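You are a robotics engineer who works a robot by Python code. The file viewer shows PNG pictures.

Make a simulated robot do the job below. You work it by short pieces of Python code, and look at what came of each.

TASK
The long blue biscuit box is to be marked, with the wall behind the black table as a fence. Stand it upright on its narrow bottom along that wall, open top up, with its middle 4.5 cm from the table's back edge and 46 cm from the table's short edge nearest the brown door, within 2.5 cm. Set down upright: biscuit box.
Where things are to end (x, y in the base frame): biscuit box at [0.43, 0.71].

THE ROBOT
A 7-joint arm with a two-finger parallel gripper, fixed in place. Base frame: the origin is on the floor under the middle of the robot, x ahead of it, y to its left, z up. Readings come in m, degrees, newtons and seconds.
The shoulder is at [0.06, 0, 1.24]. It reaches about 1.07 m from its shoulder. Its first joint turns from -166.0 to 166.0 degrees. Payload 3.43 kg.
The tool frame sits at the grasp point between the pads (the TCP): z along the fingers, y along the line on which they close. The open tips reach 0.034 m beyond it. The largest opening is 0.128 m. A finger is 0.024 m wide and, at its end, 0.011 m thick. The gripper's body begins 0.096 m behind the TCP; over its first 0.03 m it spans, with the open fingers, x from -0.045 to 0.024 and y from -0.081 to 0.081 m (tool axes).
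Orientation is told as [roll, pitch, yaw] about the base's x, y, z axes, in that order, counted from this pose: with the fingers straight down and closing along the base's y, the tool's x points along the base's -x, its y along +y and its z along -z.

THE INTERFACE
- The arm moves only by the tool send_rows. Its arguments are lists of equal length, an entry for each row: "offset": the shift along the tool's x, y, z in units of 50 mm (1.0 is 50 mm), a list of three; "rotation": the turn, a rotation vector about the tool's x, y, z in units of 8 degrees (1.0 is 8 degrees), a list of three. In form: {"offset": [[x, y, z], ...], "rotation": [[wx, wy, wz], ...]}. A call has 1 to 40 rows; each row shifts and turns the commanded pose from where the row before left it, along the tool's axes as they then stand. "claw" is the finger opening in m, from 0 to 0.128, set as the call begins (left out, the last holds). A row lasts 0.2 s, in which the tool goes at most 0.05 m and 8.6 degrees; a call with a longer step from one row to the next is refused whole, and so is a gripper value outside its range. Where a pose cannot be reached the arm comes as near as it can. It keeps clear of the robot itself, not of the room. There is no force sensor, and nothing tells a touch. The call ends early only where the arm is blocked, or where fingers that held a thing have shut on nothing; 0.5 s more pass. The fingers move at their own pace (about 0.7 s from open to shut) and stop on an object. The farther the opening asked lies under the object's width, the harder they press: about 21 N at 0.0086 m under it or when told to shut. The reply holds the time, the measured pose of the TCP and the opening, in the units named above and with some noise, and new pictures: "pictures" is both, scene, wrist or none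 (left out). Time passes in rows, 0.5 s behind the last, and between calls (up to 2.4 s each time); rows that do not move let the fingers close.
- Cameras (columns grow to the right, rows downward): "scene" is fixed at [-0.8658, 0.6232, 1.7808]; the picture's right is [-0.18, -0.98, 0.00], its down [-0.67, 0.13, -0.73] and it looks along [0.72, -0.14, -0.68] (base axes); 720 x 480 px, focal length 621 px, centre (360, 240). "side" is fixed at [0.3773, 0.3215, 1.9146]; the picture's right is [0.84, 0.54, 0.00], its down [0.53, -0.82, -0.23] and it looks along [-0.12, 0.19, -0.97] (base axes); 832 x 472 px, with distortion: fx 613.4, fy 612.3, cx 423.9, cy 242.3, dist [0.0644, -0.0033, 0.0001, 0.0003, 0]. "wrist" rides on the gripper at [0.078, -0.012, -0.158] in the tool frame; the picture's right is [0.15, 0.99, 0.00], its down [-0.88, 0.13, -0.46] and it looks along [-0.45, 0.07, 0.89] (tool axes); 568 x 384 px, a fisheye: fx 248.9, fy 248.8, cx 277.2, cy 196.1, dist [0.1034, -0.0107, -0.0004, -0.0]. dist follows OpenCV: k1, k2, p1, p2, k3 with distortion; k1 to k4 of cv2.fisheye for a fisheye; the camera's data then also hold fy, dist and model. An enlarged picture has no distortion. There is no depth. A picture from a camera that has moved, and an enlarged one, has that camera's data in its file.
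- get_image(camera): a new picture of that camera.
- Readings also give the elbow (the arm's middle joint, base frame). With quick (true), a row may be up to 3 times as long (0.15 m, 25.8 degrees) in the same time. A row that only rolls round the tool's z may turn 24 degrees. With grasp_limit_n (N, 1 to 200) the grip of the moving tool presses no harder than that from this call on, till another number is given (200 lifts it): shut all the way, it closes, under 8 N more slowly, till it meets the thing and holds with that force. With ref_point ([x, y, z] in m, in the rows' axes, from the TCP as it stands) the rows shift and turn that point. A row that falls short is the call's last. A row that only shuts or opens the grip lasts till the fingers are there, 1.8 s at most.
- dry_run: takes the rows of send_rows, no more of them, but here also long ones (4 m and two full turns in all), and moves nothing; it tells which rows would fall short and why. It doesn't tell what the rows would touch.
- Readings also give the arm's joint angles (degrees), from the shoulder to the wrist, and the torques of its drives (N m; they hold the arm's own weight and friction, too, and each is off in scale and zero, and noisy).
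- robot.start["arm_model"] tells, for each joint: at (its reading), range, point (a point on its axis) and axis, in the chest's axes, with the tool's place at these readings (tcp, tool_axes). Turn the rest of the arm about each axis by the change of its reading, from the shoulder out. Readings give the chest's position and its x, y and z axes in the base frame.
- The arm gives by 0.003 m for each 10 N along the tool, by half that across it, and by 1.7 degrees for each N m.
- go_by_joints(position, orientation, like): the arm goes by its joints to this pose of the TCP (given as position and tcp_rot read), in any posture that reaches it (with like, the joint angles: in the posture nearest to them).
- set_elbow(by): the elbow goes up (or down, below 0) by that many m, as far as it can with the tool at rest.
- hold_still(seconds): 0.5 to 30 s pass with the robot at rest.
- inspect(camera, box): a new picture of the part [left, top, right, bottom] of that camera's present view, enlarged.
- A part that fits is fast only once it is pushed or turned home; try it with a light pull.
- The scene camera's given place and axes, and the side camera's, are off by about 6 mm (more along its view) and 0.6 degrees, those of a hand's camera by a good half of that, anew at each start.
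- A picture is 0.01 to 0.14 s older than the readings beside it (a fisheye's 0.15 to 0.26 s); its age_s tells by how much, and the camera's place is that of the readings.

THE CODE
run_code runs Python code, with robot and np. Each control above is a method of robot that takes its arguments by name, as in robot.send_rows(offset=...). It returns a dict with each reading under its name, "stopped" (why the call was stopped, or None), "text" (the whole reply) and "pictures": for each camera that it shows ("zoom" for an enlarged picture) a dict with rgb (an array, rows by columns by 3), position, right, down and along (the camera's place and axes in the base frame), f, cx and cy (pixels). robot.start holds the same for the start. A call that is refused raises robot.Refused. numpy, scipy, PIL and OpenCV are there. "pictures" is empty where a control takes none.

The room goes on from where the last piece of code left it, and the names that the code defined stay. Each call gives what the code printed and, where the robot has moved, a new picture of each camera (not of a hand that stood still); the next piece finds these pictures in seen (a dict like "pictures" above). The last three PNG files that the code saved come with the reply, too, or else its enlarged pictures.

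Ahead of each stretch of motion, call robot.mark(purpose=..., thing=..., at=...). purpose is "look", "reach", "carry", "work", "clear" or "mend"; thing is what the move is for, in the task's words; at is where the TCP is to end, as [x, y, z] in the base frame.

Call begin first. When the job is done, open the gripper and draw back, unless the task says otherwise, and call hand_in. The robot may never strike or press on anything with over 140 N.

Request:
begin()

```text
The code runs in /workdir/runs/start0.
time: 0.0
position: [0.6399, 0.4309, 1.0547]
tcp_rot: [0.0, 0.0, 0.1]
opening: 0.1281
joint angles: [-4.7, 96.6, -90.6, 67.9, 96.3, -91.9, 72.7]
joint torques: [-3.37, 36.97, 11.91, -1.32, 0.51, -0.69, -0.39]
elbow: [0.4872, 0.0764, 1.2888]
chest position: [0.0613, -0.0004, 1.2394]
chest axes: [[1.0, 0.0004, 0.0], [-0.0004, 1.0, -0.0001], [0.0, 0.0001, 1.0]]
at 0 s; pictures: scene, wrist, side
```

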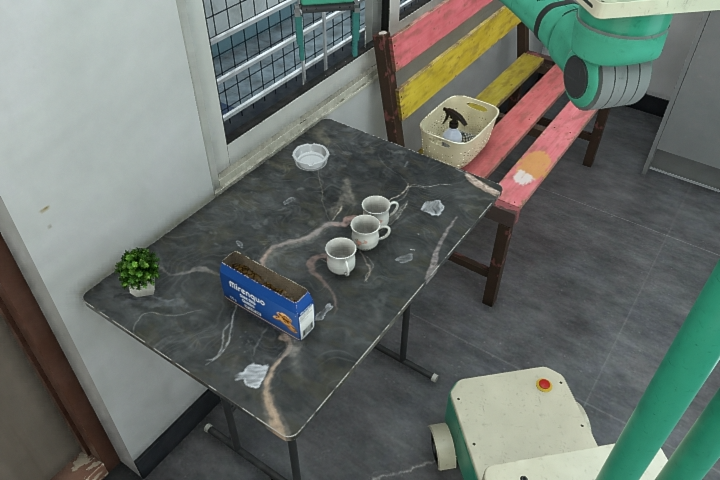

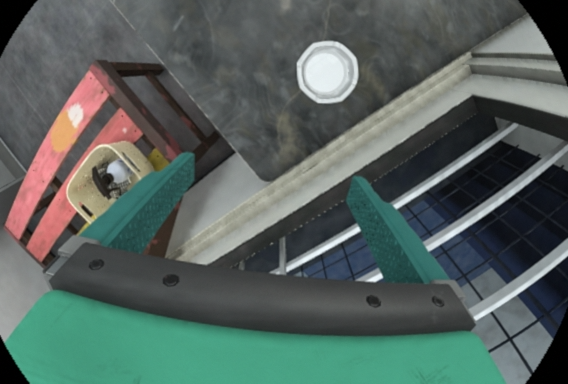

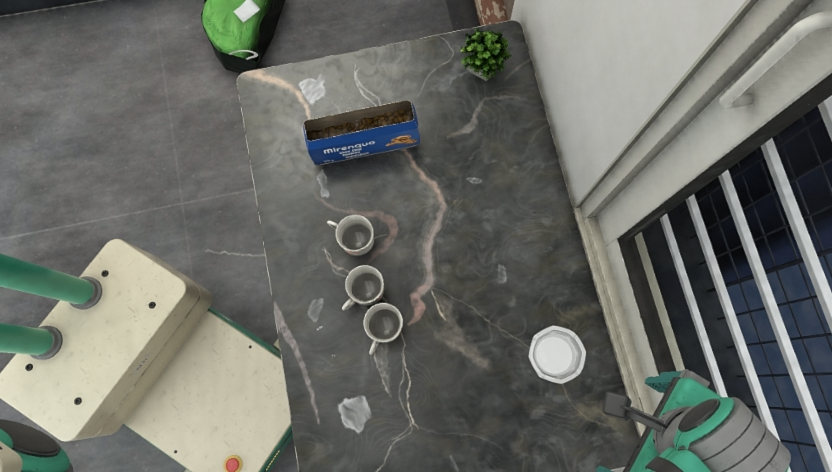

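```python
import json
s=robot.start
for k,v in s.items():
    if k!='pictures': print(k, v)
for c,p in s['pictures'].items():
    print(c,{k:(v if k!='rgb' else v.shape) for k,v in p.items()})
r1=robot.inspect(camera='side',box=[280,70,440,190])
r2=robot.inspect(camera='scene',box=[200,235,340,355])
for r in (r1,r2):
    for c,p in r['pictures'].items():
        print(c,{k:(v if k!='rgb' else v.shape) for k,v in p.items()})
```

```text
stopped None
text time: 0.0
position: [0.6399, 0.4309, 1.0547]
tcp_rot: [0.0, 0.0, 0.1]
opening: 0.1281
joint angles: [-4.7, 96.6, -90.6, 67.9, 96.3, -91.9, 72.7]
joint torques: [-3.37, 36.97, 11.91, -1.32, 0.51, -0.69, -0.39]
elbow: [0.4872, 0.0764, 1.2888]
chest position: [0.0613, -0.0004, 1.2394]
chest axes: [[1.0, 0.0004, 0.0], [-0.0004, 1.0, -0.0001], [0.0, 0.0001, 1.0]]
time 0.0
position [0.6399, 0.4309, 1.0547]
tcp_rot [0.0, 0.0, 0.1]
opening 0.1281
joint angles [-4.7, 96.6, -90.6, 67.9, 96.3, -91.9, 72.7]
joint torques [-3.37, 36.97, 11.91, -1.32, 0.51, -0.69, -0.39]
elbow [0.4872, 0.0764, 1.2888]
chest position [0.0613, -0.0004, 1.2394]
chest axes [[1.0, 0.0004, 0.0], [-0.0004, 1.0, -0.0001], [0.0, 0.0001, 1.0]]
arm_model {'at': [-4.65, 96.57, -90.64, 67.94, 96.33, -91.86, 72.71], 'range': [[-164.0, 164.0], [-84.0, 124.0], [-147.0, 147.0], [2.0, 147.0], [-164.0, 164.0], [-115.0, 115.0], [-172.0, 172.0]], 'point': [[0.0001, -0.0001, 0.1002], [0.0, -0.0001, 0.0002], [0.1291, 0.0104, 0.0151], [0.4271, 0.0754, 0.0494], [0.5023, 0.1809, 0.0579], [0.5804, 0.4309, 0.0665], [0.5804, 0.4309, -0.0035]], 'axis': [[0.0, 0.0001, -1.0], [0.0811, -0.9967, -0.0001], [0.9902, 0.0806, 0.1144], [-0.1149, 0.0018, 0.9934], [0.2978, 0.9541, 0.0327], [0.9546, -0.298, -0.0001], [-0.0001, 0.0002, -1.0]], 'slides': [False, False, False, False, False, False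, False], 'tcp': [0.5803, 0.431, -0.1845], 'tool_axes': [[-1.0, 0.0008, 0.0001], [0.0008, 1.0, 0.0002], [-0.0001, 0.0002, -1.0]]}
scene {'position': array([-0.8658,  0.6232,  1.7808]), 'right': array([-0.1844, -0.9828,  0.    ]), 'down': array([-0.6677,  0.1253, -0.7338]), 'along': array([ 0.7212, -0.1353, -0.6794]), 'f': 621.3, 'cx': 360.0, 'cy': 240.0, 'age_s': 0.101, 'rgb': (480, 720, 3)}
wrist {'position': array([0.562 , 0.42  , 1.2135]), 'right': array([-1.460e-01,  9.893e-01,  2.000e-04]), 'down': array([0.8806, 0.1298, 0.4557]), 'along': array([ 0.4508,  0.0667, -0.8901]), 'f': 248.9, 'cx': 277.2, 'cy': 196.1, 'fy': 248.8, 'dist': array([ 0.1034, -0.0107, -0.0004, -0.    ]), 'model': 'fisheye', 'age_s': 0.193, 'rgb': (384, 568, 3)}
side {'position': array([0.3773, 0.3215, 1.9146]), 'right': array([0.8407, 0.5416, 0.    ]), 'down': array([ 0.5271, -0.8181, -0.2299]), 'along': array([-0.1245,  0.1933, -0.9732]), 'f': 613.4, 'cx': 423.9, 'cy': 242.3, 'fy': 612.3, 'dist': array([ 0.0644, -0.0033,  0.0001,  0.0003,  0.    ]), 'model': 'radial', 'age_s': 0.104, 'rgb': (472, 832, 3)}
zoom {'position': array([0.3773, 0.3215, 1.9146]), 'right': array([0.8407, 0.5416, 0.    ]), 'down': array([ 0.5271, -0.8181, -0.2299]), 'along': array([-0.1245,  0.1933, -0.9732]), 'f': 2431.0, 'cx': 668.1, 'cy': 680.5, 'age_s': 0.104, 'rgb': (474, 832, 3)}
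zoom {'position': array([-0.8658,  0.6232,  1.7808]), 'right': array([-0.1844, -0.9828,  0.    ]), 'down': array([-0.6677,  0.1253, -0.7338]), 'along': array([ 0.7212, -0.1353, -0.6794]), 'f': 2485.2, 'cx': 720.0, 'cy': 20.0, 'age_s': 0.101, 'rgb': (480, 720, 3)}
at 0 s; pictures: 002_zoom.png, 003_zoom.png
```

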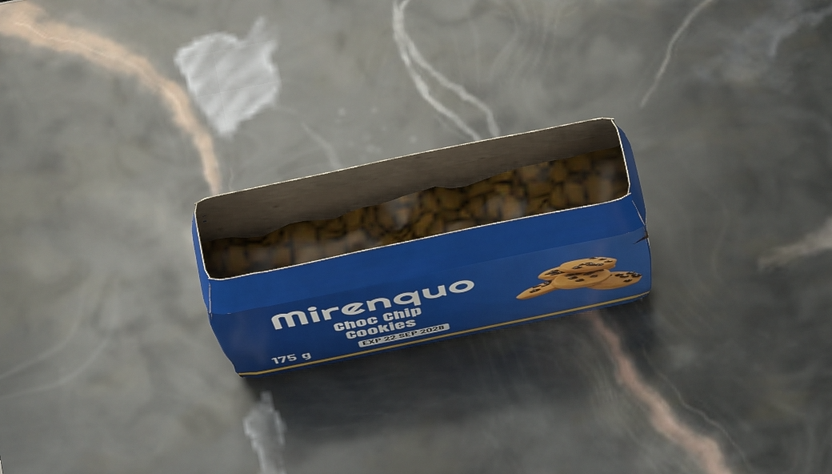

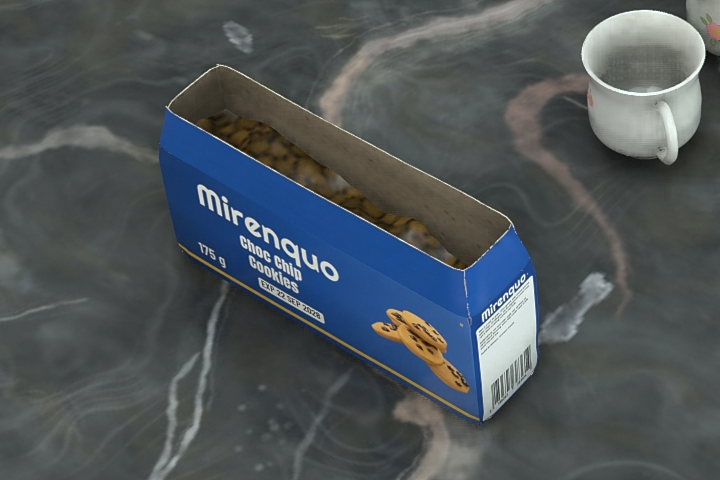

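```python
import cv2
from PIL import Image
from scipy.spatial.transform import Rotation as Rot
np.set_printoptions(precision=4,suppress=True)
def ray(p,uv):
    K=np.array([[p['f'],0,p['cx']],[0,p.get('fy',p['f']),p['cy']],[0,0,1.]])
    pt=np.array([[uv]],float)
    if p.get('model')=='fisheye': x,y=cv2.fisheye.undistortPoints(pt,K,np.array(p['dist'],float))[0,0]
    elif p.get('dist') is not None: x,y=cv2.undistortPoints(pt,K,np.array(p['dist'],float))[0,0]
    else: x,y=(uv[0]-p['cx'])/p['f'],(uv[1]-p['cy'])/p['f']
    d=x*np.array(p['right'])+y*np.array(p['down'])+np.array(p['along'])
    return np.array(p['position'],float),d/np.linalg.norm(d)
def tri(*obs):
    A=np.zeros((3,3));b=np.zeros(3);rs=[]
    for p,uv in obs:
        o,d=ray(p,uv);M=np.eye(3)-np.outer(d,d);A+=M;b+=M@o;rs.append((o,M))
    X=np.linalg.solve(A,b)
    return X,[round(float(np.linalg.norm(M@(X-o))),4) for o,M in rs]
def onz(p,uv,z):
    o,d=ray(p,uv);return o+d*(z-o[2])/d[2]
def proj(p,X):
    X=np.atleast_2d(np.array(X,float))-p['position']
    c=np.stack([X@p['right'],X@p['down'],X@p['along']],1)
    K=np.array([[p['f'],0,p['cx']],[0,p.get('fy',p['f']),p['cy']],[0,0,1.]])
    if p.get('model')=='fisheye': return cv2.fisheye.projectPoints(c[None],np.zeros(3),np.zeros(3),K,np.array(p['dist'],float))[0][0]
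    return cv2.projectPoints(c,np.zeros(3),np.zeros(3),K,np.array(p.get('dist',np.zeros(5)),float))[0][:,0]
z1=r1['pictures']['zoom'];z2=r2['pictures']['zoom']
P=s['pictures']
for n,a,b in [('A',(167,108),(612,119)),('B',(220,65),(631,194)),('C',(464,270),(195,205)),('D',(511,223),(209,279)),('Db',(536,367),(240,376))]:
    print(n,tri((z2,a),(z1,b)))
print('tab1',tri((P['scene'],(82,297)),(P['side'],(519,21))))
print('tab2',tri((P['scene'],(289,439)),(P['side'],(238,74))))
print('ash',tri((P['scene'],(310,155)),(P['side'],(557,354)),(P['wrist'],(327,72))))
print('cup',tri((P['scene'],(341,247)),(P['side'],(354,233))))
print('cup',tri((P['scene'],(365,224)),(P['side'],(364,284))))
print('cup',tri((P['scene'],(376,204)),(P['side'],(383,322))))
print('plant',tri((P['scene'],(137,267)),(P['side'],(485,51))))
r3=robot.inspect(camera='side',box=[420,0,660,240])
r4=robot.inspect(camera='scene',box=[60,100,360,320])
r5=robot.inspect(camera='side',box=[220,0,560,150])
```

```text
A (array([0.0784, 0.7364, 0.8796]), [0.001, 0.001])
B (array([0.106 , 0.709 , 0.8795]), [0.0017, 0.0017])
C (array([-0.0594,  0.5979,  0.8785]), [0.0004, 0.0004])
D (array([-0.0331,  0.5717,  0.8784]), [0.0003, 0.0003])
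Db (array([-0.034 ,  0.5649,  0.7673]), [0.0001, 0.0001])
tab1 (array([0.1405, 1.0522, 0.7693]), [0.001, 0.001])
tab2 (array([-0.2791,  0.6418,  0.7653]), [0.0005, 0.0005])
ash (array([0.5441, 0.4985, 0.7946]), [0.0005, 0.0021, 0.0017])
cup (array([0.1232, 0.4811, 0.8355]), [0.0007, 0.0007])
cup (array([0.1907, 0.4137, 0.834 ]), [0.0005, 0.0005])
cup (array([0.2564, 0.375 , 0.8346]), [0.0013, 0.0013])
plant (array([0.1338, 0.9168, 0.8431]), [0.0003, 0.0003])
at 0 s; pictures: 004_zoom.png, 005_zoom.png, 006_zoom.png
```

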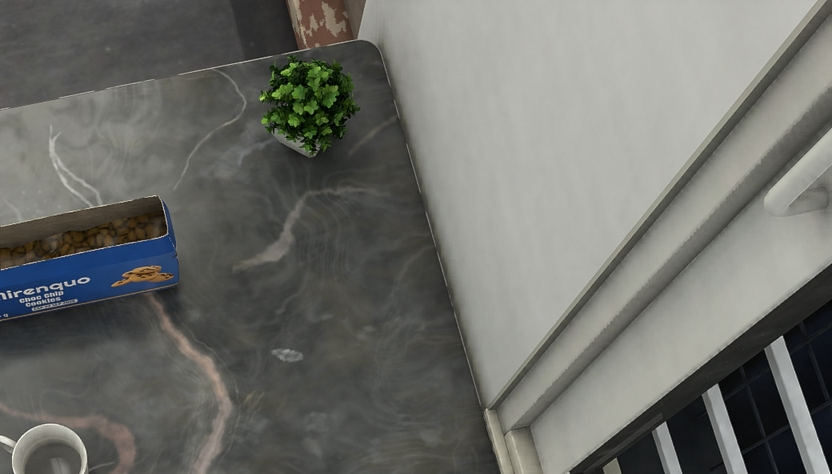

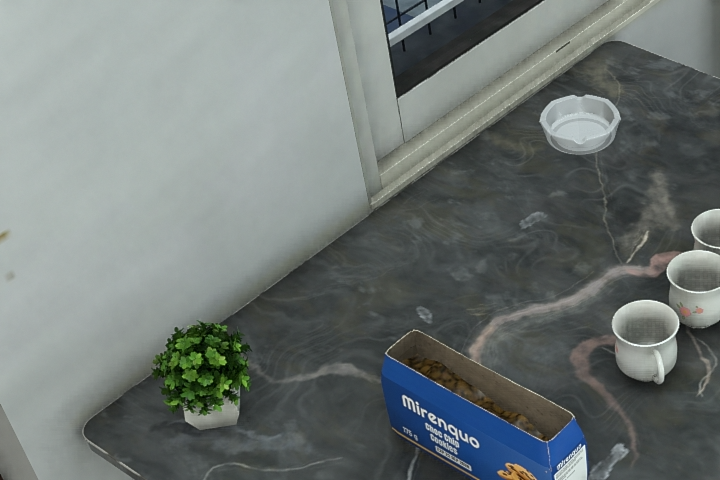

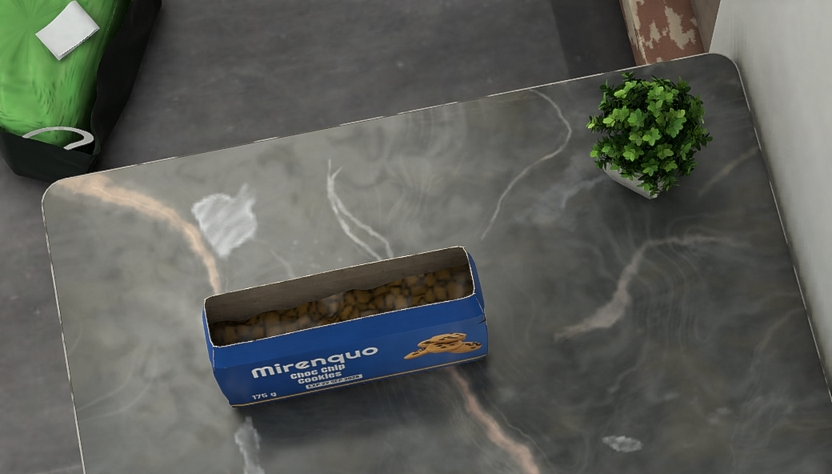

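```python
z3,z4,z5=[r['pictures']['zoom'] for r in (r3,r4,r5)]
zt=0.767
print('back side');B1=[onz(z3,uv,zt) for uv in [(382,57),(405,135),(440,258),(470,365),(496,465)]];print(np.array(B1))
print('back scene');B2=[onz(z4,uv,zt) for uv in [(95,416),(150,377),(260,294),(372,211),(480,134),(600,45)]];print(np.array(B2))
print('short side');S1=[onz(z5,uv,zt) for uv in [(70,177),(240,143),(460,102),(700,54)]];print(np.array(S1))
print('short scene');S2=[onz(P['scene'],uv,zt) for uv in [(88,306),(186,371),(282,437)]];print(np.array(S2))
def fit(pts):
    pts=np.array(pts)[:,:2];m=pts.mean(0);u=np.linalg.svd(pts-m)[2][0];return m,u
T=np.array([0.43,0.71])
for n,pts in [('B1',B1),('B2',B2),('S1',S1),('S2',S2)]:
    m,u=fit(pts);print(n,np.degrees(np.arctan2(u[1],u[0])),abs(u[0]*(T-m)[1]-u[1]*(T-m)[0]))
print('bottoms',onz(z1,(240,376),zt),onz(z1,(650,295),zt),onz(z2,(180,249),zt),onz(z2,(483,423),zt),onz(z2,(537,367),zt))
print('shoulder D',tri((z2,(534,264)),(z1,(210,313))))
print('shoulder A',tri((z2,(159,147)),(z1,(627,137))))
print('shoulder C',tri((z2,(471,319)),(z1,(192,228))))
print('sill corner',tri((z4,(371,203)),(z3,(485,410))))
r6=robot.inspect(camera='side',box=[520,150,832,400])
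r7=robot.inspect(camera='scene',box=[160,0,400,210])
```

```text
back side
[[0.1561 1.0431 0.767 ]
 [0.2223 0.9783 0.767 ]
 [0.3213 0.8795 0.767 ]
 [0.4031 0.7973 0.767 ]
 [0.4749 0.7224 0.767 ]]
back scene
[[0.1591 1.0406 0.767 ]
 [0.2058 0.9915 0.767 ]
 [0.3164 0.8844 0.767 ]
 [0.4423 0.7596 0.767 ]
 [0.5754 0.6217 0.767 ]
 [0.7562 0.4423 0.767 ]]
short side
[[-0.2648  0.6579  0.767 ]
 [-0.1635  0.7605  0.767 ]
 [-0.0291  0.8927  0.767 ]
 [ 0.118   1.0417  0.767 ]]
short scene
[[ 0.1127  1.0359  0.767 ]
 [-0.0976  0.8254  0.767 ]
 [-0.2738  0.6541  0.767 ]]
B1 -45.14302891888504 0.04168939733113257
B2 -45.04351752165687 0.04182715334050292
S1 45.015824274998536 0.4547850676199948
S2 -135.34044193479536 0.4542073664587801
bottoms [-0.0341  0.565   0.767 ] [0.1147 0.7123 0.767 ] [0.0838 0.7451 0.767 ] [-0.0652  0.5962  0.767 ] [-0.0339  0.5643  0.767 ]
shoulder D (array([-0.0348,  0.5637,  0.8488]), [0.0019, 0.0019])
shoulder A (array([0.0809, 0.7447, 0.8498]), [0.0008, 0.0008])
shoulder C (array([-0.066 ,  0.5963,  0.8494]), [0.0006, 0.0006])
sill corner (array([0.4376, 0.7586, 0.7827]), [0.0002, 0.0002])
at 0 s; pictures: 007_zoom.png, 008_zoom.png
```

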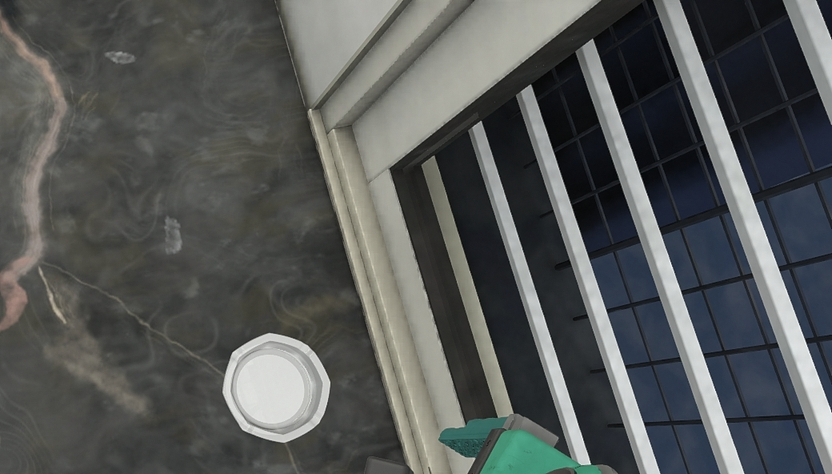

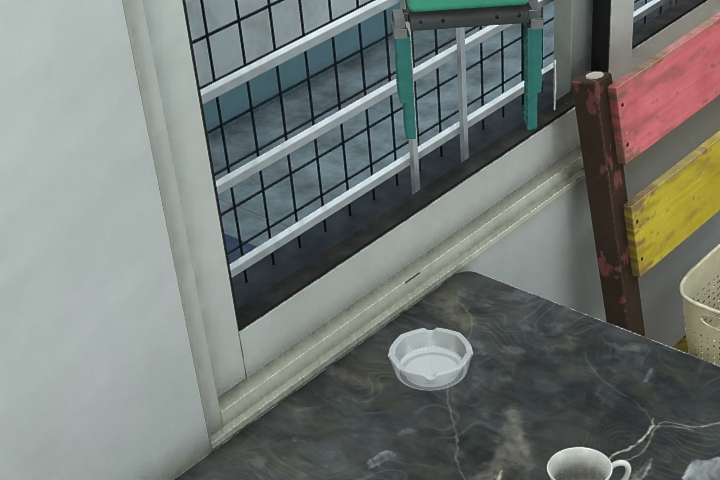

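```python
z6,z7=[r['pictures']['zoom'] for r in (r6,r7)]
N=np.array([1,1,0])/np.sqrt(2);Tt=np.array([1,-1,0])/np.sqrt(2);Z=np.array([0,0,1.])
def ntz(X): X=np.array(X);return np.array([X@N,X@Tt,X[2]])
def W(n,t,z): return n*N+t*Tt+z*Z
for nme,a,b in [('trim',(211,437),(311,110)),('frame2',(220,410),(329,131)),('sash outer',(219,398),(352,126)),('sash inner',(240,330),(389,168)),('glass?',(235,312),(423,163))]:
    X,e=tri((z7,a),(z6,b));print(nme,ntz(X),e)
c=np.mean([[-0.0341,0.565,.767],[0.1147,0.7123,.767],[0.0838,0.7451,.767],[-0.0652,0.5962,.767]],0);print(c,ntz(c))
r8=robot.inspect(camera='side',box=[580,340,820,472])
r9=robot.inspect(camera='scene',box=[265,0,400,90])
r10=robot.inspect(camera='wrist',box=[400,0,568,150])
```

```text
trim [ 0.8468 -0.2256  0.7874] [0.0, 0.0]
frame2 [ 0.8543 -0.1978  0.8042] [0.0013, 0.0013]
sash outer [ 0.8685 -0.1919  0.814 ] [0.0054, 0.0054]
sash inner [ 0.8738 -0.1356  0.8713] [0.0023, 0.0023]
glass? [ 0.8942 -0.1276  0.886 ] [0.0084, 0.0084]
[0.0248 0.6546 0.767 ] [ 0.4804 -0.4454  0.767 ]
at 0 s; pictures: 009_zoom.png, 010_zoom.png, 011_zoom.png
```

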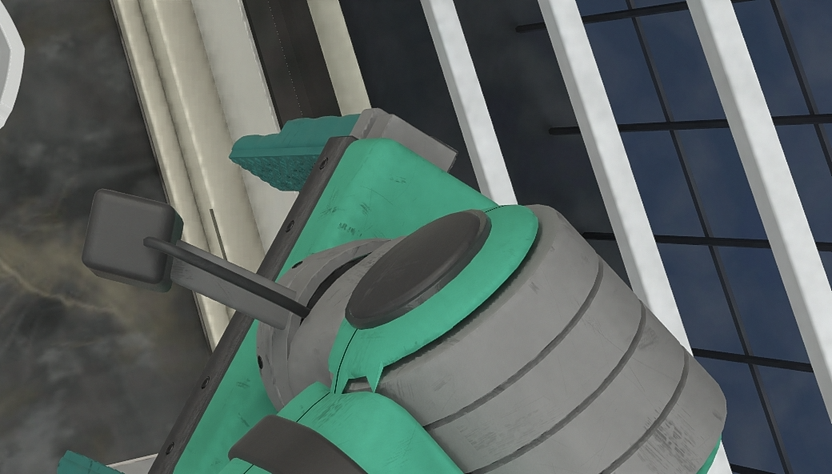

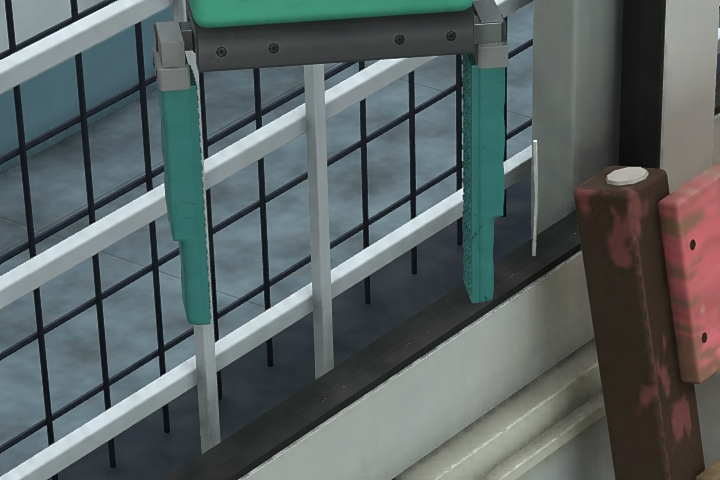

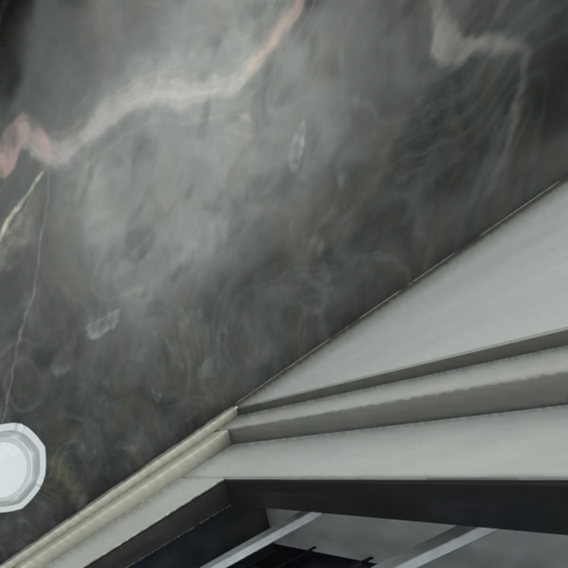

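```python
from scipy.spatial.transform import Slerp
from scipy.special import comb
R0=np.diag([-1.,1,-1])
def Rof(rpy): return Rot.from_euler('xyz',rpy,degrees=True).as_matrix()@R0
def rpy(R): return Rot.from_matrix(R@R0.T).as_euler('xyz',degrees=True)
def rows(p,R,poses):
    off=[];rot=[]
    for q,Q in poses:
        off.append((R.T@(q-p)/0.05).tolist());rot.append((Rot.from_matrix(R.T@Q).as_rotvec(degrees=True)/8).tolist());p,R=q,Q
    return dict(offset=off,rotation=rot)
def ease(n,a=0.25):
    t=(np.arange(2000)+.5)/2000;v=np.minimum(1,np.minimum(t,1-t)/a);v=np.sin(v*np.pi/2);c=np.r_[0,np.cumsum(v)];c/=c[-1]
    return np.interp(np.arange(1,n+1)/n,np.linspace(0,1,2001),c)
def path(ctrl,Ra,Rb,n,rr=(0,1),a=0.25):
    C=np.array(ctrl,float);k=len(C)-1;u=np.linspace(0,1,1000)
    B=sum(comb(k,i)*((u**i)*(1-u)**(k-i))[:,None]*C[i] for i in range(k+1))
    L=np.r_[0,np.cumsum(np.linalg.norm(np.diff(B,axis=0),axis=1))];L/=L[-1]
    sl=Slerp([0,1],Rot.from_matrix([Ra,Rb]));out=[]
    for e in ease(n,a):
        f=np.clip((e-rr[0])/(rr[1]-rr[0]),0,1)
        out.append((np.array([np.interp(e,L,B[:,j]) for j in range(3)]),sl(f).as_matrix()))
    return out
def stat(rw): print('rows',len(rw['offset']),'max',np.linalg.norm(rw['offset'],axis=1).max(),np.linalg.norm(rw['rotation'],axis=1).max())
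cp=np.array(s['position']);cR=Rof(s['tcp_rot'])
Rg=Rof([0,0,45]);Rp=Rof([0,0,-45])
def Rpush(tilt): return Rot.from_rotvec(Tt*np.radians(tilt)).as_matrix()@Rg
print('push z axis',ntz(Rpush(20)[:,2]),rpy(Rpush(20)))
key=[(np.array([.0248,.6546,.955]),Rg),(np.array([.0248,.6546,.835]),Rg),(np.array([.0248,.6546,.9]),Rg),(W(.755,-.1935,.9),Rp),(W(.755,-.1935,.835),Rp),(W(.755,-.1935,.93),Rp),(W(.68,-.1935,.92),Rpush(20)),(W(.69,-.1935,.81),Rpush(20)),(W(.765,-.1935,.81),Rpush(20))]
print(robot.dry_run(**rows(cp,cR,key))['text'])
z8,z9=[r['pictures']['zoom'] for r in (r8,r9)]
tips=[cp+cR@np.array(v) for v in [(0,.064,.034),(0,.075,.034),(0,-.064,.034),(0,-.075,.034)]]
print(proj(z9,tips));print(proj(z8,tips));print(proj(P['wrist'],tips))
pa=path([cp,[.35,.54,1.05],[.0248,.6546,1.05],[.0248,.6546,.955]],cR,Rg,19)
rw=rows(cp,cR,pa);stat(rw);print(robot.dry_run(**rw)['text'])
```

```text
push z axis [ 0.342   0.     -0.9397] [ -0. -20.  45.]
every row is in reach
[[196.6647 331.5125]
 [174.2455 333.4808]
 [454.5187 308.8747]
 [476.4213 306.9518]]
[[242.4499 168.7053]
 [255.5049 144.7199]
 [ 85.7067 456.6816]
 [ 71.8072 482.2184]]
[[349.4568 184.9996]
 [361.1292 186.7221]
 [200.8632 165.0165]
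 [188.3089 163.4937]]
rows 19 max 0.8810562683480709 0.3609814503981021
every row is in reach
at 0 s; pictures: scene, wrist, side
```

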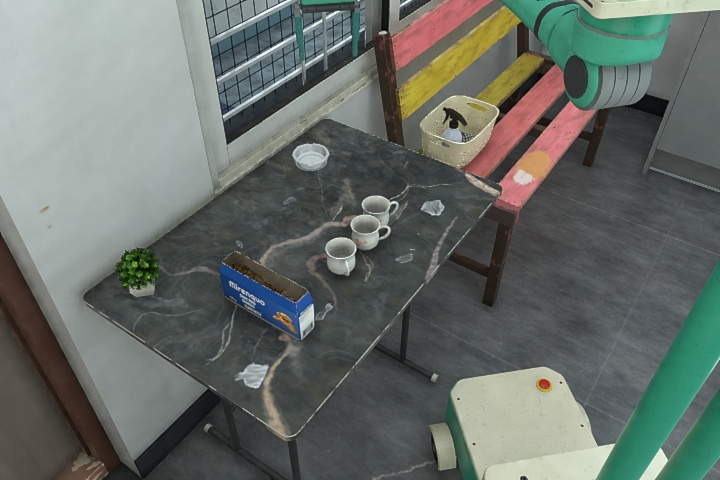

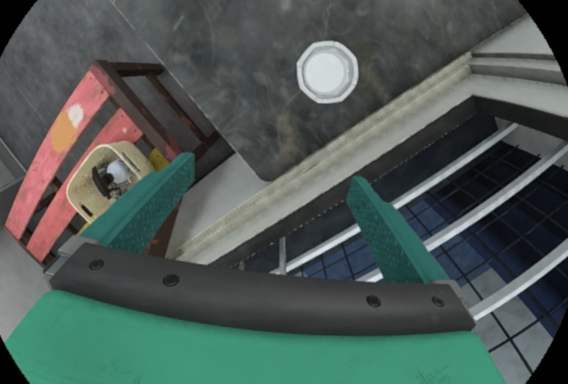

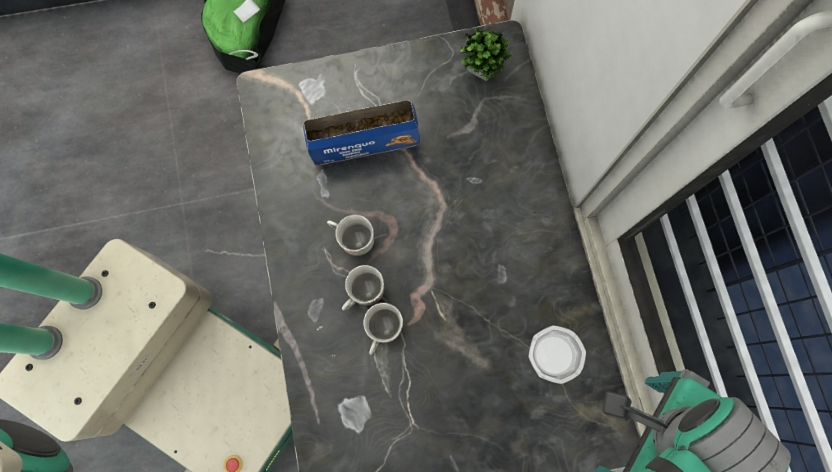

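```python
def go(poses,**kw):
    global cp,cR,last
    rw=rows(cp,cR,poses);stat(rw)
    last=robot.send_rows(**rw,**kw)
    cp,cR=poses[-1]
    print(last['text']);print('stopped',last['stopped'],'cmd',cp,rpy(cR),'ntz',ntz(last['position']))
    return last
robot.mark(purpose='reach',thing='biscuit box',at=[0.025,0.655,0.835])
go(pa,claw=0.09)
```

```text
rows 19 max 0.8810562683480709 0.3609814503981021
time: 4.3
position: [0.0258, 0.6551, 0.9537]
tcp_rot: [0.1, 0.3, 44.9]
opening: 0.0897
joint angles: [-53.1, 90.3, -94.8, 85.5, 90.9, -85.1, 93.7]
joint torques: [-4.17, 34.85, 14.04, -0.64, 0.41, -0.74, -0.19]
elbow: [0.2886, 0.373, 1.2399]
joints allow a turn about the tool's z of: [80.0, -260.0]
chest position: [0.0612, -0.0005, 1.2395]
chest axes: [[1.0, 0.0, 0.0003], [0.0, 1.0, -0.0001], [-0.0003, 0.0001, 1.0]]
stopped None cmd [0.0248 0.6546 0.955 ] [ 0.  0. 45.] ntz [ 0.4815 -0.445   0.9537]
at 4 s; pictures: scene, wrist, side
```

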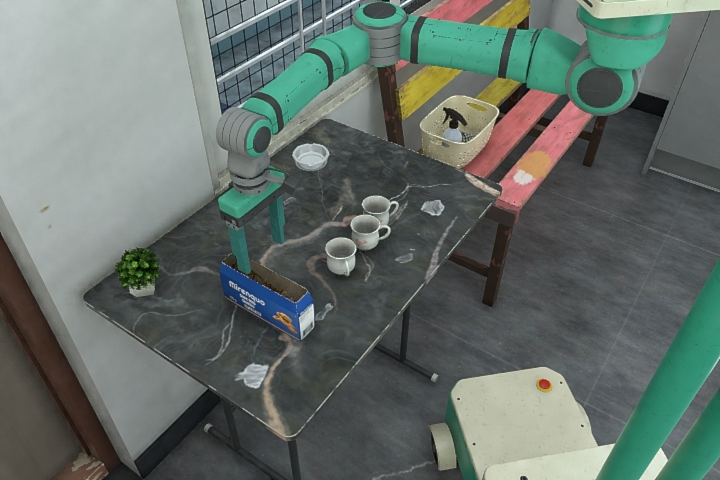

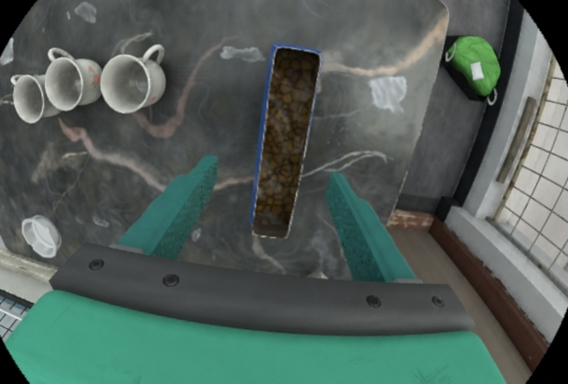

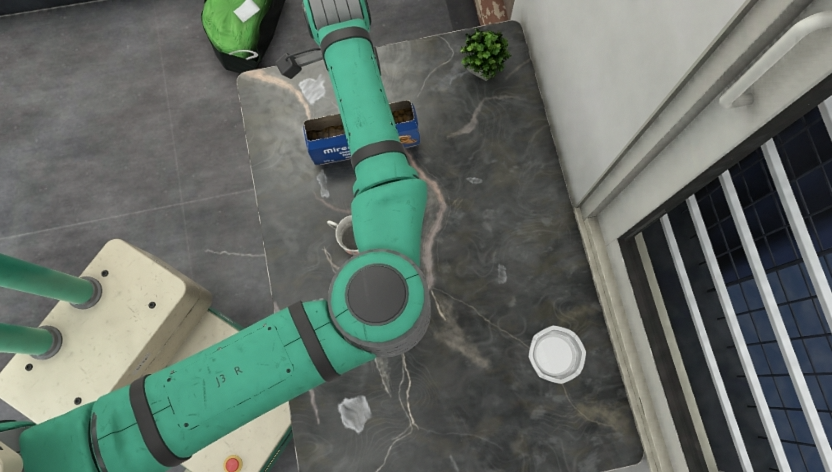

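```python
pre=dict(seen);pre_pose=(np.array(last['position']),Rof(last['tcp_rot']))
w=seen['wrist'];print({k:v for k,v in w.items() if k!='rgb'})
tops={'A':[0.0784,0.7364,0.8796],'B':[0.106,0.709,0.8795],'C':[-0.0594,0.5979,0.8785],'D':[-0.0331,0.5717,0.8784]}
print(proj(w,list(tops.values())))
za=robot.inspect(camera='wrist',box=[180,30,380,250])['pictures']['zoom']
zb=robot.inspect(camera='scene',box=[180,160,360,345])['pictures']['zoom']
print(proj(za,list(tops.values())))
tips=[pre_pose[0]+pre_pose[1]@np.array(v) for v in [(0,.045,.034),(0,.056,.034),(0,-.045,.034),(0,-.056,.034)]]
print(proj(za,tips));print(proj(zb,tips))
zc=robot.inspect(camera='scene',box=[200,200,320,280])['pictures']['zoom'];print(proj(zc,tips))
```

```text
{'position': array([-0.0211,  0.5942,  1.1153]), 'right': array([-0.8019,  0.5975,  0.001 ]), 'down': array([0.5336, 0.7153, 0.4512]), 'along': array([ 0.2689,  0.3623, -0.8924]), 'f': 248.9, 'cx': 277.2, 'cy': 196.1, 'fy': 248.8, 'dist': array([ 0.1034, -0.0107, -0.0004, -0.    ]), 'model': 'fisheye', 'age_s': 0.192}
[[281.4324 237.6052]
 [248.2541 233.6374]
 [314.1504  55.265 ]
 [272.5711  48.5631]]
[[285.4018 533.9974]
 [210.0077 525.1545]
 [366.4161  94.2809]
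 [264.4195  76.9265]]
[[390.0286 402.955 ]
 [418.3301 406.8727]
 [151.069  369.8759]
 [120.926  365.7032]]
[[295.5576 296.2572]
 [285.4519 305.0826]
 [374.195  227.5836]
 [383.3384 219.5987]]
[[270.9991 445.0226]
 [247.6291 465.4315]
 [452.8505 286.2126]
 [473.9949 267.7474]]
at 4 s; pictures: 017_zoom.png, 018_zoom.png, 019_zoom.png
```

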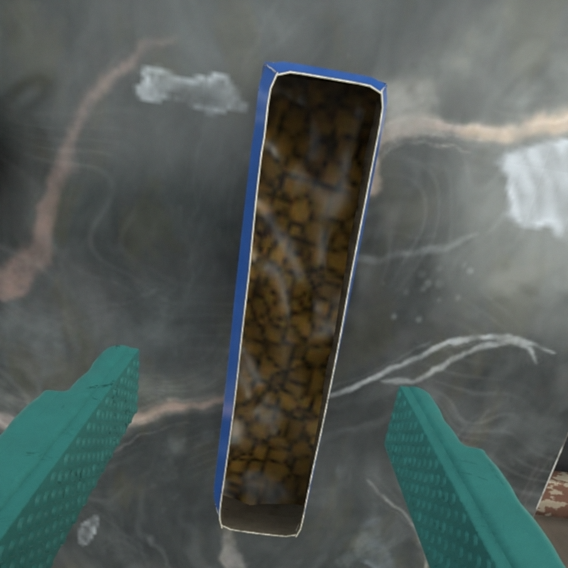

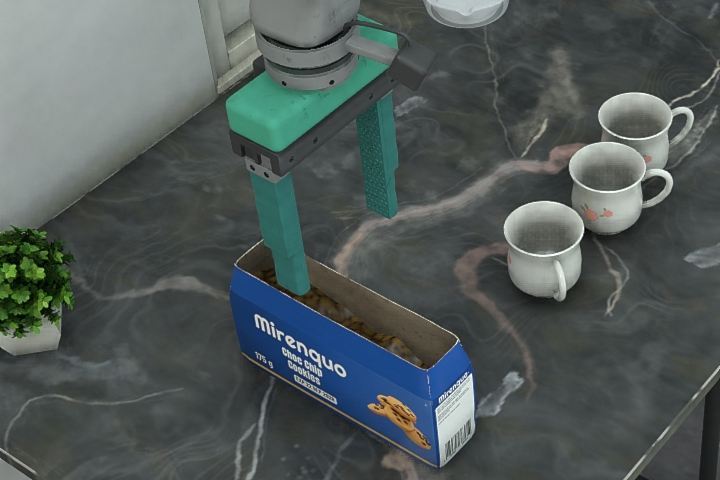

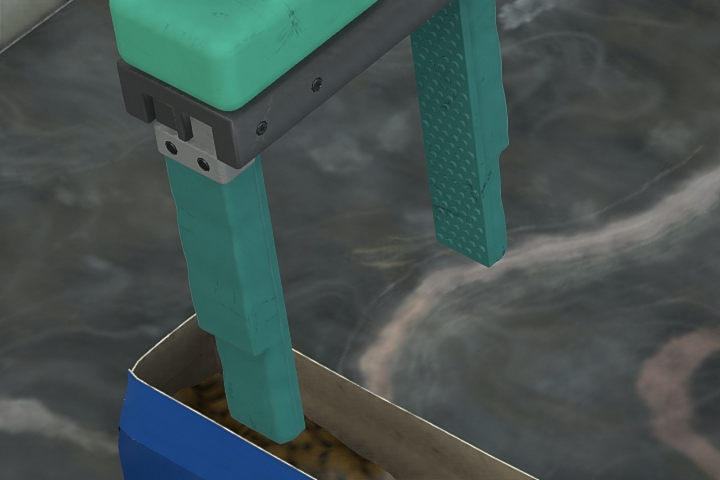

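```python
from scipy.optimize import least_squares
start_pose=(np.array(s['position']),Rof(s['tcp_rot']))
def corr(p,x,Rt=None):
    q=dict(p);dt=np.array(x[:3]);dr=np.array(x[3:6])
    if Rt is not None: dt=Rt@dt;dr=Rt@dr
    M=Rot.from_rotvec(dr).as_matrix()
    q['position']=np.array(p['position'])+dt
    for k in ('right','down','along'): q[k]=M@np.array(p[k])
    return q
# obs: (cam type, pic, toolR, uv, sigma px)
SC=lambda p,uv,sg:('sc',p,None,uv,sg);SD=lambda p,uv,sg:('sd',p,None,uv,sg);WR=lambda p,R,uv,sg:('wr',p,R,uv,sg)
Rw=pre_pose[1];Rs=start_pose[1]
free={
'A':[SC(z2,(167,108),2),SD(z1,(612,119),2),WR(za,Rw,(298,536),2)],
'B':[SC(z2,(220,65),2),SD(z1,(631,194),2),WR(za,Rw,(222,526),2)],
'C':[SC(z2,(464,270),2),SD(z1,(195,205),2),WR(za,Rw,(382,92),2)],
'D':[SC(z2,(511,223),2),SD(z1,(209,279),2),WR(za,Rw,(276,73),2)],
'Db':[SC(z2,(536,367),3),SD(z1,(240,376),3)],
'ash':[SC(z7,(430,355),3),SD(z6,(276,387),3),WR(P['wrist'],Rs,(327,72),1.5)],
'cup1':[SC(zb,(543,228),2),SD(P['side'],(354,233),1),WR(w,Rw,(125,84),1.5)],
'spot':[SC(z2,(238,36),3),SD(z3,(287,355),3),WR(za,Rw,(88,529),3)],
'trim':[SC(z7,(211,437),3),SD(z6,(311,110),3),WR(r10['pictures']['zoom'],Rs,(237,408),3)],
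'tab2':[SC(P['scene'],(289,439),1.5),SD(P['side'],(239,75),1.5)],
}
# tool points: (pose, x, y) at the tip plane
toolobs=[(pre_pose,(.012,-.04485),SC(zc,(489,267),3)),(pre_pose,(-.012,-.04485),SC(zc,(437,241),3)),(pre_pose,(.012,.04485),SC(zc,(305,428),3)),
(pre_pose,(.012,-.04485),WR(za,Rw,(139,349),2)),(pre_pose,(.012,.04485),WR(za,Rw,(401,387),2)),
(start_pose,(.012,.064),SC(z9,(211,324),3)),(start_pose,(.012,-.064),SC(z9,(472,303),3)),
(start_pose,(.012,.064),SD(z8,(229,158),4)),
(start_pose,(.012,.064),WR(P['wrist'],Rs,(353,177),1.5)),(start_pose,(.012,-.064),WR(P['wrist'],Rs,(194,154),1.5))]
def cam(o,x):
    t,p,R,uv,sg=o
    return corr(p,x[0:6]) if t=='sc' else corr(p,x[6:12]) if t=='sd' else corr(p,x[12:18],R)
def solve():
    names=list(free)
    def res(x):
        r=[x[0:3]/.006,x[3:6]/.008,x[6:9]/.006,x[9:12]/.008,x[12:15]/.004,x[15:18]/.005,[(x[18]-.034)/.01]]
        for i,nm in enumerate(names):
            for o in free[nm]: r.append((proj(cam(o,x),x[19+3*i:22+3*i])[0]-o[3])/o[4])
        for (p,R),xy,o in toolobs: r.append((proj(cam(o,x),p+R@np.array([*xy,x[18]]))[0]-o[3])/o[4])
        return np.concatenate(r)
    x0=np.r_[np.zeros(18),.034,np.concatenate([tri(*[(o[1],o[3]) for o in free[nm]])[0] for nm in names])]
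    f=least_squares(res,x0,x_scale=.01);sd=np.sqrt(np.diag(np.linalg.inv(f.jac.T@f.jac)))
    print('cost',f.cost,len(f.fun));print(f.x[:18].reshape(3,6),'tip',f.x[18],sd[18])
    for i,nm in enumerate(names): print(nm,f.x[19+3*i:22+3*i],ntz(f.x[19+3*i:22+3*i]),sd[19+3*i:22+3*i])
    print(np.round(f.fun,1))
    return f.x
X=solve()
```

```text
cost 12.808835084322949 95
[[-0.008   0.0024  0.0036 -0.0031  0.0015  0.005 ]
 [-0.0018 -0.0005  0.0013  0.0015  0.0028 -0.0009]
 [ 0.0005  0.0019  0.0033  0.0007  0.0005  0.0007]] tip 0.026529023751163235 0.003231237848349702
A [0.0723 0.7408 0.8773] [ 0.5749 -0.4727  0.8773] [0.001  0.0009 0.0035]
B [0.1001 0.7133 0.8769] [ 0.5752 -0.4336  0.8769] [0.001  0.0009 0.0035]
C [-0.0655  0.6012  0.8773] [ 0.3788 -0.4714  0.8773] [0.0008 0.0007 0.0035]
D [-0.0388  0.5745  0.8774] [ 0.3788 -0.4336  0.8774] [0.0008 0.0007 0.0035]
Db [-0.0402  0.5677  0.766 ] [ 0.373  -0.4299  0.766 ] [0.0015 0.0013 0.0042]
ash [0.5422 0.5007 0.7894] [0.7374 0.0293 0.7894] [0.0021 0.0019 0.0057]
cup1 [0.1172 0.4853 0.8313] [ 0.426  -0.2603  0.8313] [0.0016 0.0012 0.004 ]
spot [0.2403 0.711  0.767 ] [ 0.6727 -0.3329  0.767 ] [0.0027 0.0016 0.0048]
trim [0.4373 0.7633 0.7794] [ 0.849  -0.2305  0.7794] [0.0023 0.0026 0.0049]
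tab2 [-0.285   0.6445  0.7617] [ 0.2542 -0.6572  0.7617] [0.0025 0.0022 0.0055]
[-1.3  0.4  0.6 -0.4  0.2  0.6 -0.3 -0.1  0.2  0.2  0.3 -0.1  0.1  0.5
  0.8  0.1  0.1  0.1 -0.7 -0.5  0.1 -0.3 -0.2 -0.6 -0.2 -1.   0.2 -0.8
  0.5 -0.6  0.3 -0.2  0.1  0.3 -0.3 -0.2 -0.3  0.5 -0.2  0.2  0.1  0.4
  0.1  0.2  0.   0.1 -0.1  0.5  0.1 -0.1  0.3  0.5  0.1  0.2  0.7  0.4
 -0.5 -0.8 -0.1  0.2  0.5  0.  -0.3 -0.4  0.4  0.6  0.6  0.6  0.3  0.6
 -0.1  0.   0.   0.  -0.   0.1  0.5 -0.8  0.   1.1 -0.8  1.3 -0.1 -1.5
 -1.1  0.4 -0.5 -0.3 -0.6  0.2  0.2  1.1  0.4  0.8  1.3]
at 4 s; pictures: none, as the robot has not moved
```

```python
g=W(.477,-.4528,.828)
robot.mark(purpose='reach',thing='biscuit box',at=g.round(3).tolist())
go(path([cp,g+[0,0,.09],g+[0,0,.06],g],cR,Rg,6,a=.35))
go([(cp,cR)],claw=0.0,grasp_limit_n=12)
```

```text
rows 6 max 0.5701399998226225 1.3573866161652471e-15
time: 6.0
position: [0.0179, 0.659, 0.8273]
tcp_rot: [0.1, 0.3, 44.9]
opening: 0.0897
joint angles: [-55.8, 81.5, -101.5, 80.1, 83.8, -77.2, 92.5]
joint torques: [-4.24, 35.89, 11.63, 2.11, 0.58, -0.56, 0.05]
elbow: [0.267, 0.3762, 1.1669]
joints allow a turn about the tool's z of: [80.0, -260.0]
chest position: [0.0612, -0.0004, 1.2395]
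chest axes: [[1.0, 0.0002, 0.0001], [-0.0002, 1.0, -0.0001], [-0.0001, 0.0001, 1.0]]
stopped None cmd [0.0171 0.6575 0.828 ] [ 0.  0. 45.] ntz [ 0.4786 -0.4533  0.8273]
rows 1 max 0.0 0.0
time: 8.2
position: [0.0167, 0.6589, 0.8286]
tcp_rot: [0.1, -0.3, 45.0]
opening: 0.0559
joint angles: [-55.8, 81.6, -101.6, 80.5, 83.2, -77.3, 92.9]
joint torques: [-4.71, 35.49, 12.24, 2.59, 0.45, -0.51, -0.2]
elbow: [0.269, 0.3756, 1.1702]
joints allow a turn about the tool's z of: [80.0, -260.0]
chest position: [0.0613, -0.0004, 1.2394]
chest axes: [[1.0, 0.0002, 0.0001], [-0.0002, 1.0, -0.0002], [-0.0001, 0.0002, 1.0]]
stopped None cmd [0.0171 0.6575 0.828 ] [ 0.  0. 45.] ntz [ 0.4777 -0.4541  0.8286]
at 8 s; pictures: scene, wrist, side
```

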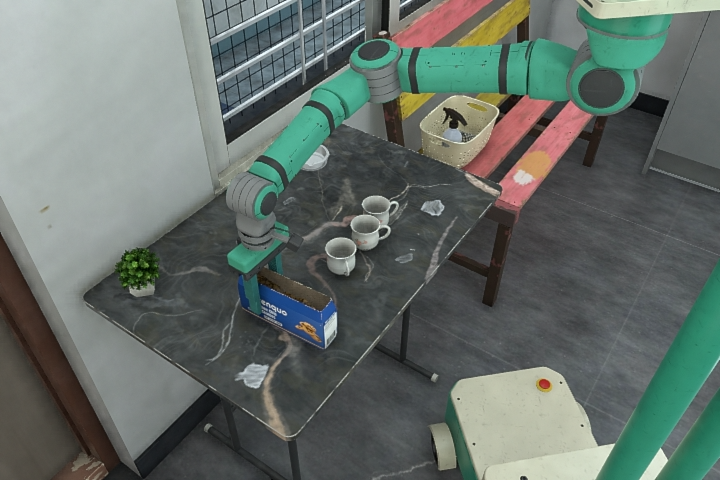

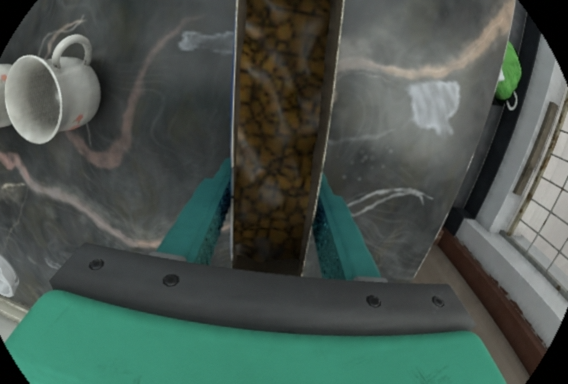

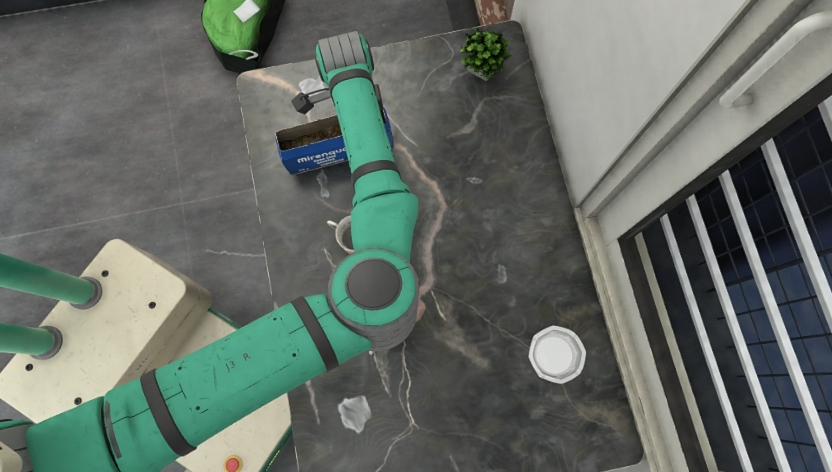

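```python
g1=dict(seen);g1_pose=(np.array(last['position']),Rof(last['tcp_rot']))
zd=robot.inspect(camera='scene',box=[215,235,365,355])['pictures']['zoom']
ze=robot.inspect(camera='side',box=[255,80,425,190])['pictures']['zoom']
rr=robot.inspect(camera='wrist',box=[150,20,410,290]);zf=rr['pictures']['zoom'];print(rr['text'])
```

```text
1.76 times; it has an f, cx and cy of its own
at 8 s; pictures: 023_zoom.png, 024_zoom.png, 025_zoom.png
```

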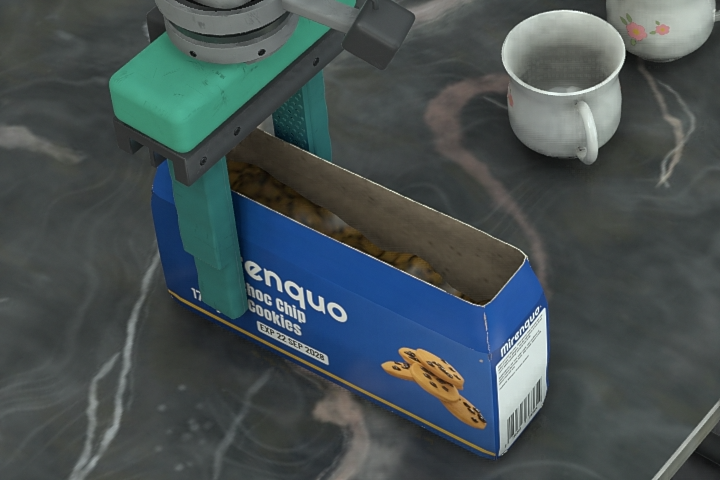

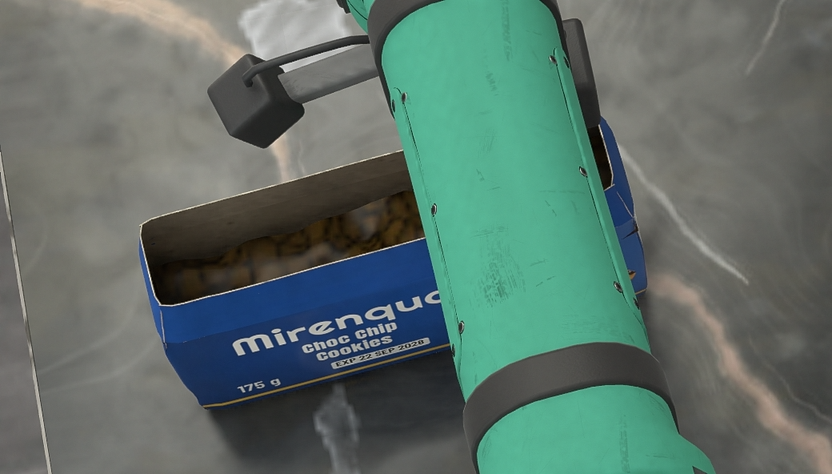

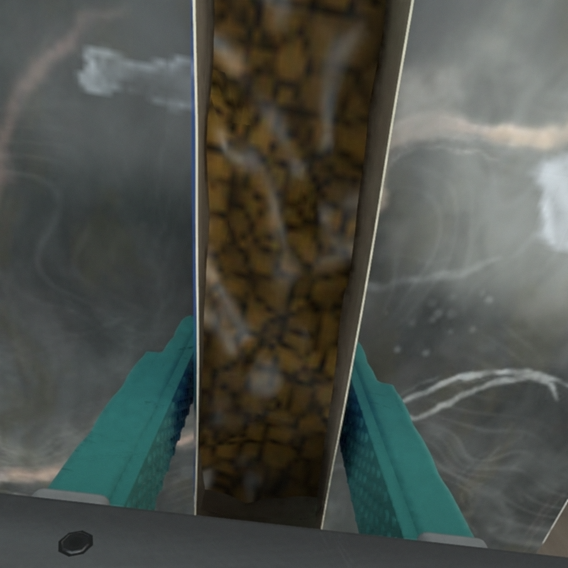

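```python
cS=lambda p:corr(p,X[0:6]);cD=lambda p:corr(p,X[6:12]);cW=lambda p,R:corr(p,X[12:18],R)
for n,a,b in [('C',(484,307),(141,226)),('D',(527,258),(160,305)),('Db',(546,402),(204,407)),('Dsh',(547,300),(165,343))]:
    Xp,e=tri((cS(zd),a),(cD(ze),b));print(n,ntz(Xp),e)
print('B',ntz(onz(cD(ze),(613,185),.877)))
zt=.765
print('bottom',ntz(onz(cS(zd),(168,295),zt)),ntz(onz(cS(zd),(499,461),zt)),ntz(onz(cS(zd),(547,402),zt)),ntz(onz(cD(ze),(204,408),zt)),ntz(onz(cD(ze),(647,291),zt)))
print('old bottom',[ntz(onz(c_,uv,zt)) for c_,uv in [(cD(z1),(240,376)),(cD(z1),(650,295)),(cS(z2),(180,249)),(cS(z2),(483,423)),(cS(z2),(537,367))]])
wf=cW(zf,g1_pose[1])
print('rim',[ntz(onz(wf,uv,.877)) for uv in [(195,5),(196,300),(196,510),(411,5),(363,300),(324,520)]])
wa=cW(za,Rw)
print('old shoulder',[ntz(onz(wa,uv,.848)) for uv in [(264,64),(244,215),(231,340),(215,505),(387,83),(358,275)]])
```

```text
C [ 0.3253 -0.462   0.8766] [0.0002, 0.0002]
D [ 0.3273 -0.4251  0.8764] [0.0003, 0.0003]
Db [ 0.3215 -0.4213  0.765 ] [0.0002, 0.0002]
Dsh [ 0.3207 -0.4206  0.8455] [0.0015, 0.0015]
B [ 0.5237 -0.4378  0.877 ]
bottom [ 0.5314 -0.4787  0.765 ] [ 0.3186 -0.4651  0.765 ] [ 0.3209 -0.4209  0.765 ] [ 0.3216 -0.4209  0.765 ] [ 0.532  -0.4337  0.765 ]
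old bottom [array([ 0.3726, -0.4302,  0.765 ]), array([ 0.5829, -0.4288,  0.765 ]), array([ 0.5846, -0.4754,  0.765 ]), array([ 0.3736, -0.474 ,  0.765 ]), array([ 0.3733, -0.4291,  0.765 ])]
rim [array([ 0.3766, -0.4255,  0.877 ]), array([ 0.4326, -0.4293,  0.877 ]), array([ 0.5003, -0.4336,  0.877 ]), array([ 0.3707, -0.465 ,  0.877 ]), array([ 0.4266, -0.4695,  0.877 ]), array([ 0.4984, -0.4742,  0.877 ])]
old shoulder [array([ 0.3732, -0.4278,  0.848 ]), array([ 0.4294, -0.4266,  0.848 ]), array([ 0.4862, -0.427 ,  0.848 ]), array([ 0.582 , -0.4285,  0.848 ]), array([ 0.3724, -0.4772,  0.848 ]), array([ 0.4473, -0.4814,  0.848 ])]
at 8 s; pictures: none, as the robot has not moved
```

```python
g=W(.4258,-.4490,.828);Rg2=Rof([0,0,48.6])
robot.mark(purpose='mend',thing='biscuit box',at=g.round(3).tolist())
go([(cp,cR)]+path([cp,g],cR,Rg2,4,a=.4),claw=0.082)
```

```text
rows 5 max 0.3495724644877446 0.1531993480041809
time: 9.8
position: [-0.0145, 0.6205, 0.8291]
tcp_rot: [-0.1, -0.2, 48.5]
opening: 0.0817
joint angles: [-55.5, 82.1, -102.9, 88.4, 82.1, -77.1, 97.2]
joint torques: [-4.7, 32.88, 12.56, 2.63, 0.59, -0.66, -0.15]
elbow: [0.2713, 0.3789, 1.1726]
joints allow a turn about the tool's z of: [90.0, -270.0]
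chest position: [0.0613, -0.0005, 1.2395]
chest axes: [[1.0, 0.0001, 0.0001], [-0.0001, 1.0, -0.0001], [-0.0001, 0.0001, 1.0]]
stopped None cmd [-0.0164  0.6186  0.828 ] [ 0.   0.  48.6] ntz [ 0.4285 -0.449   0.8291]
at 10 s; pictures: scene, wrist, side
```

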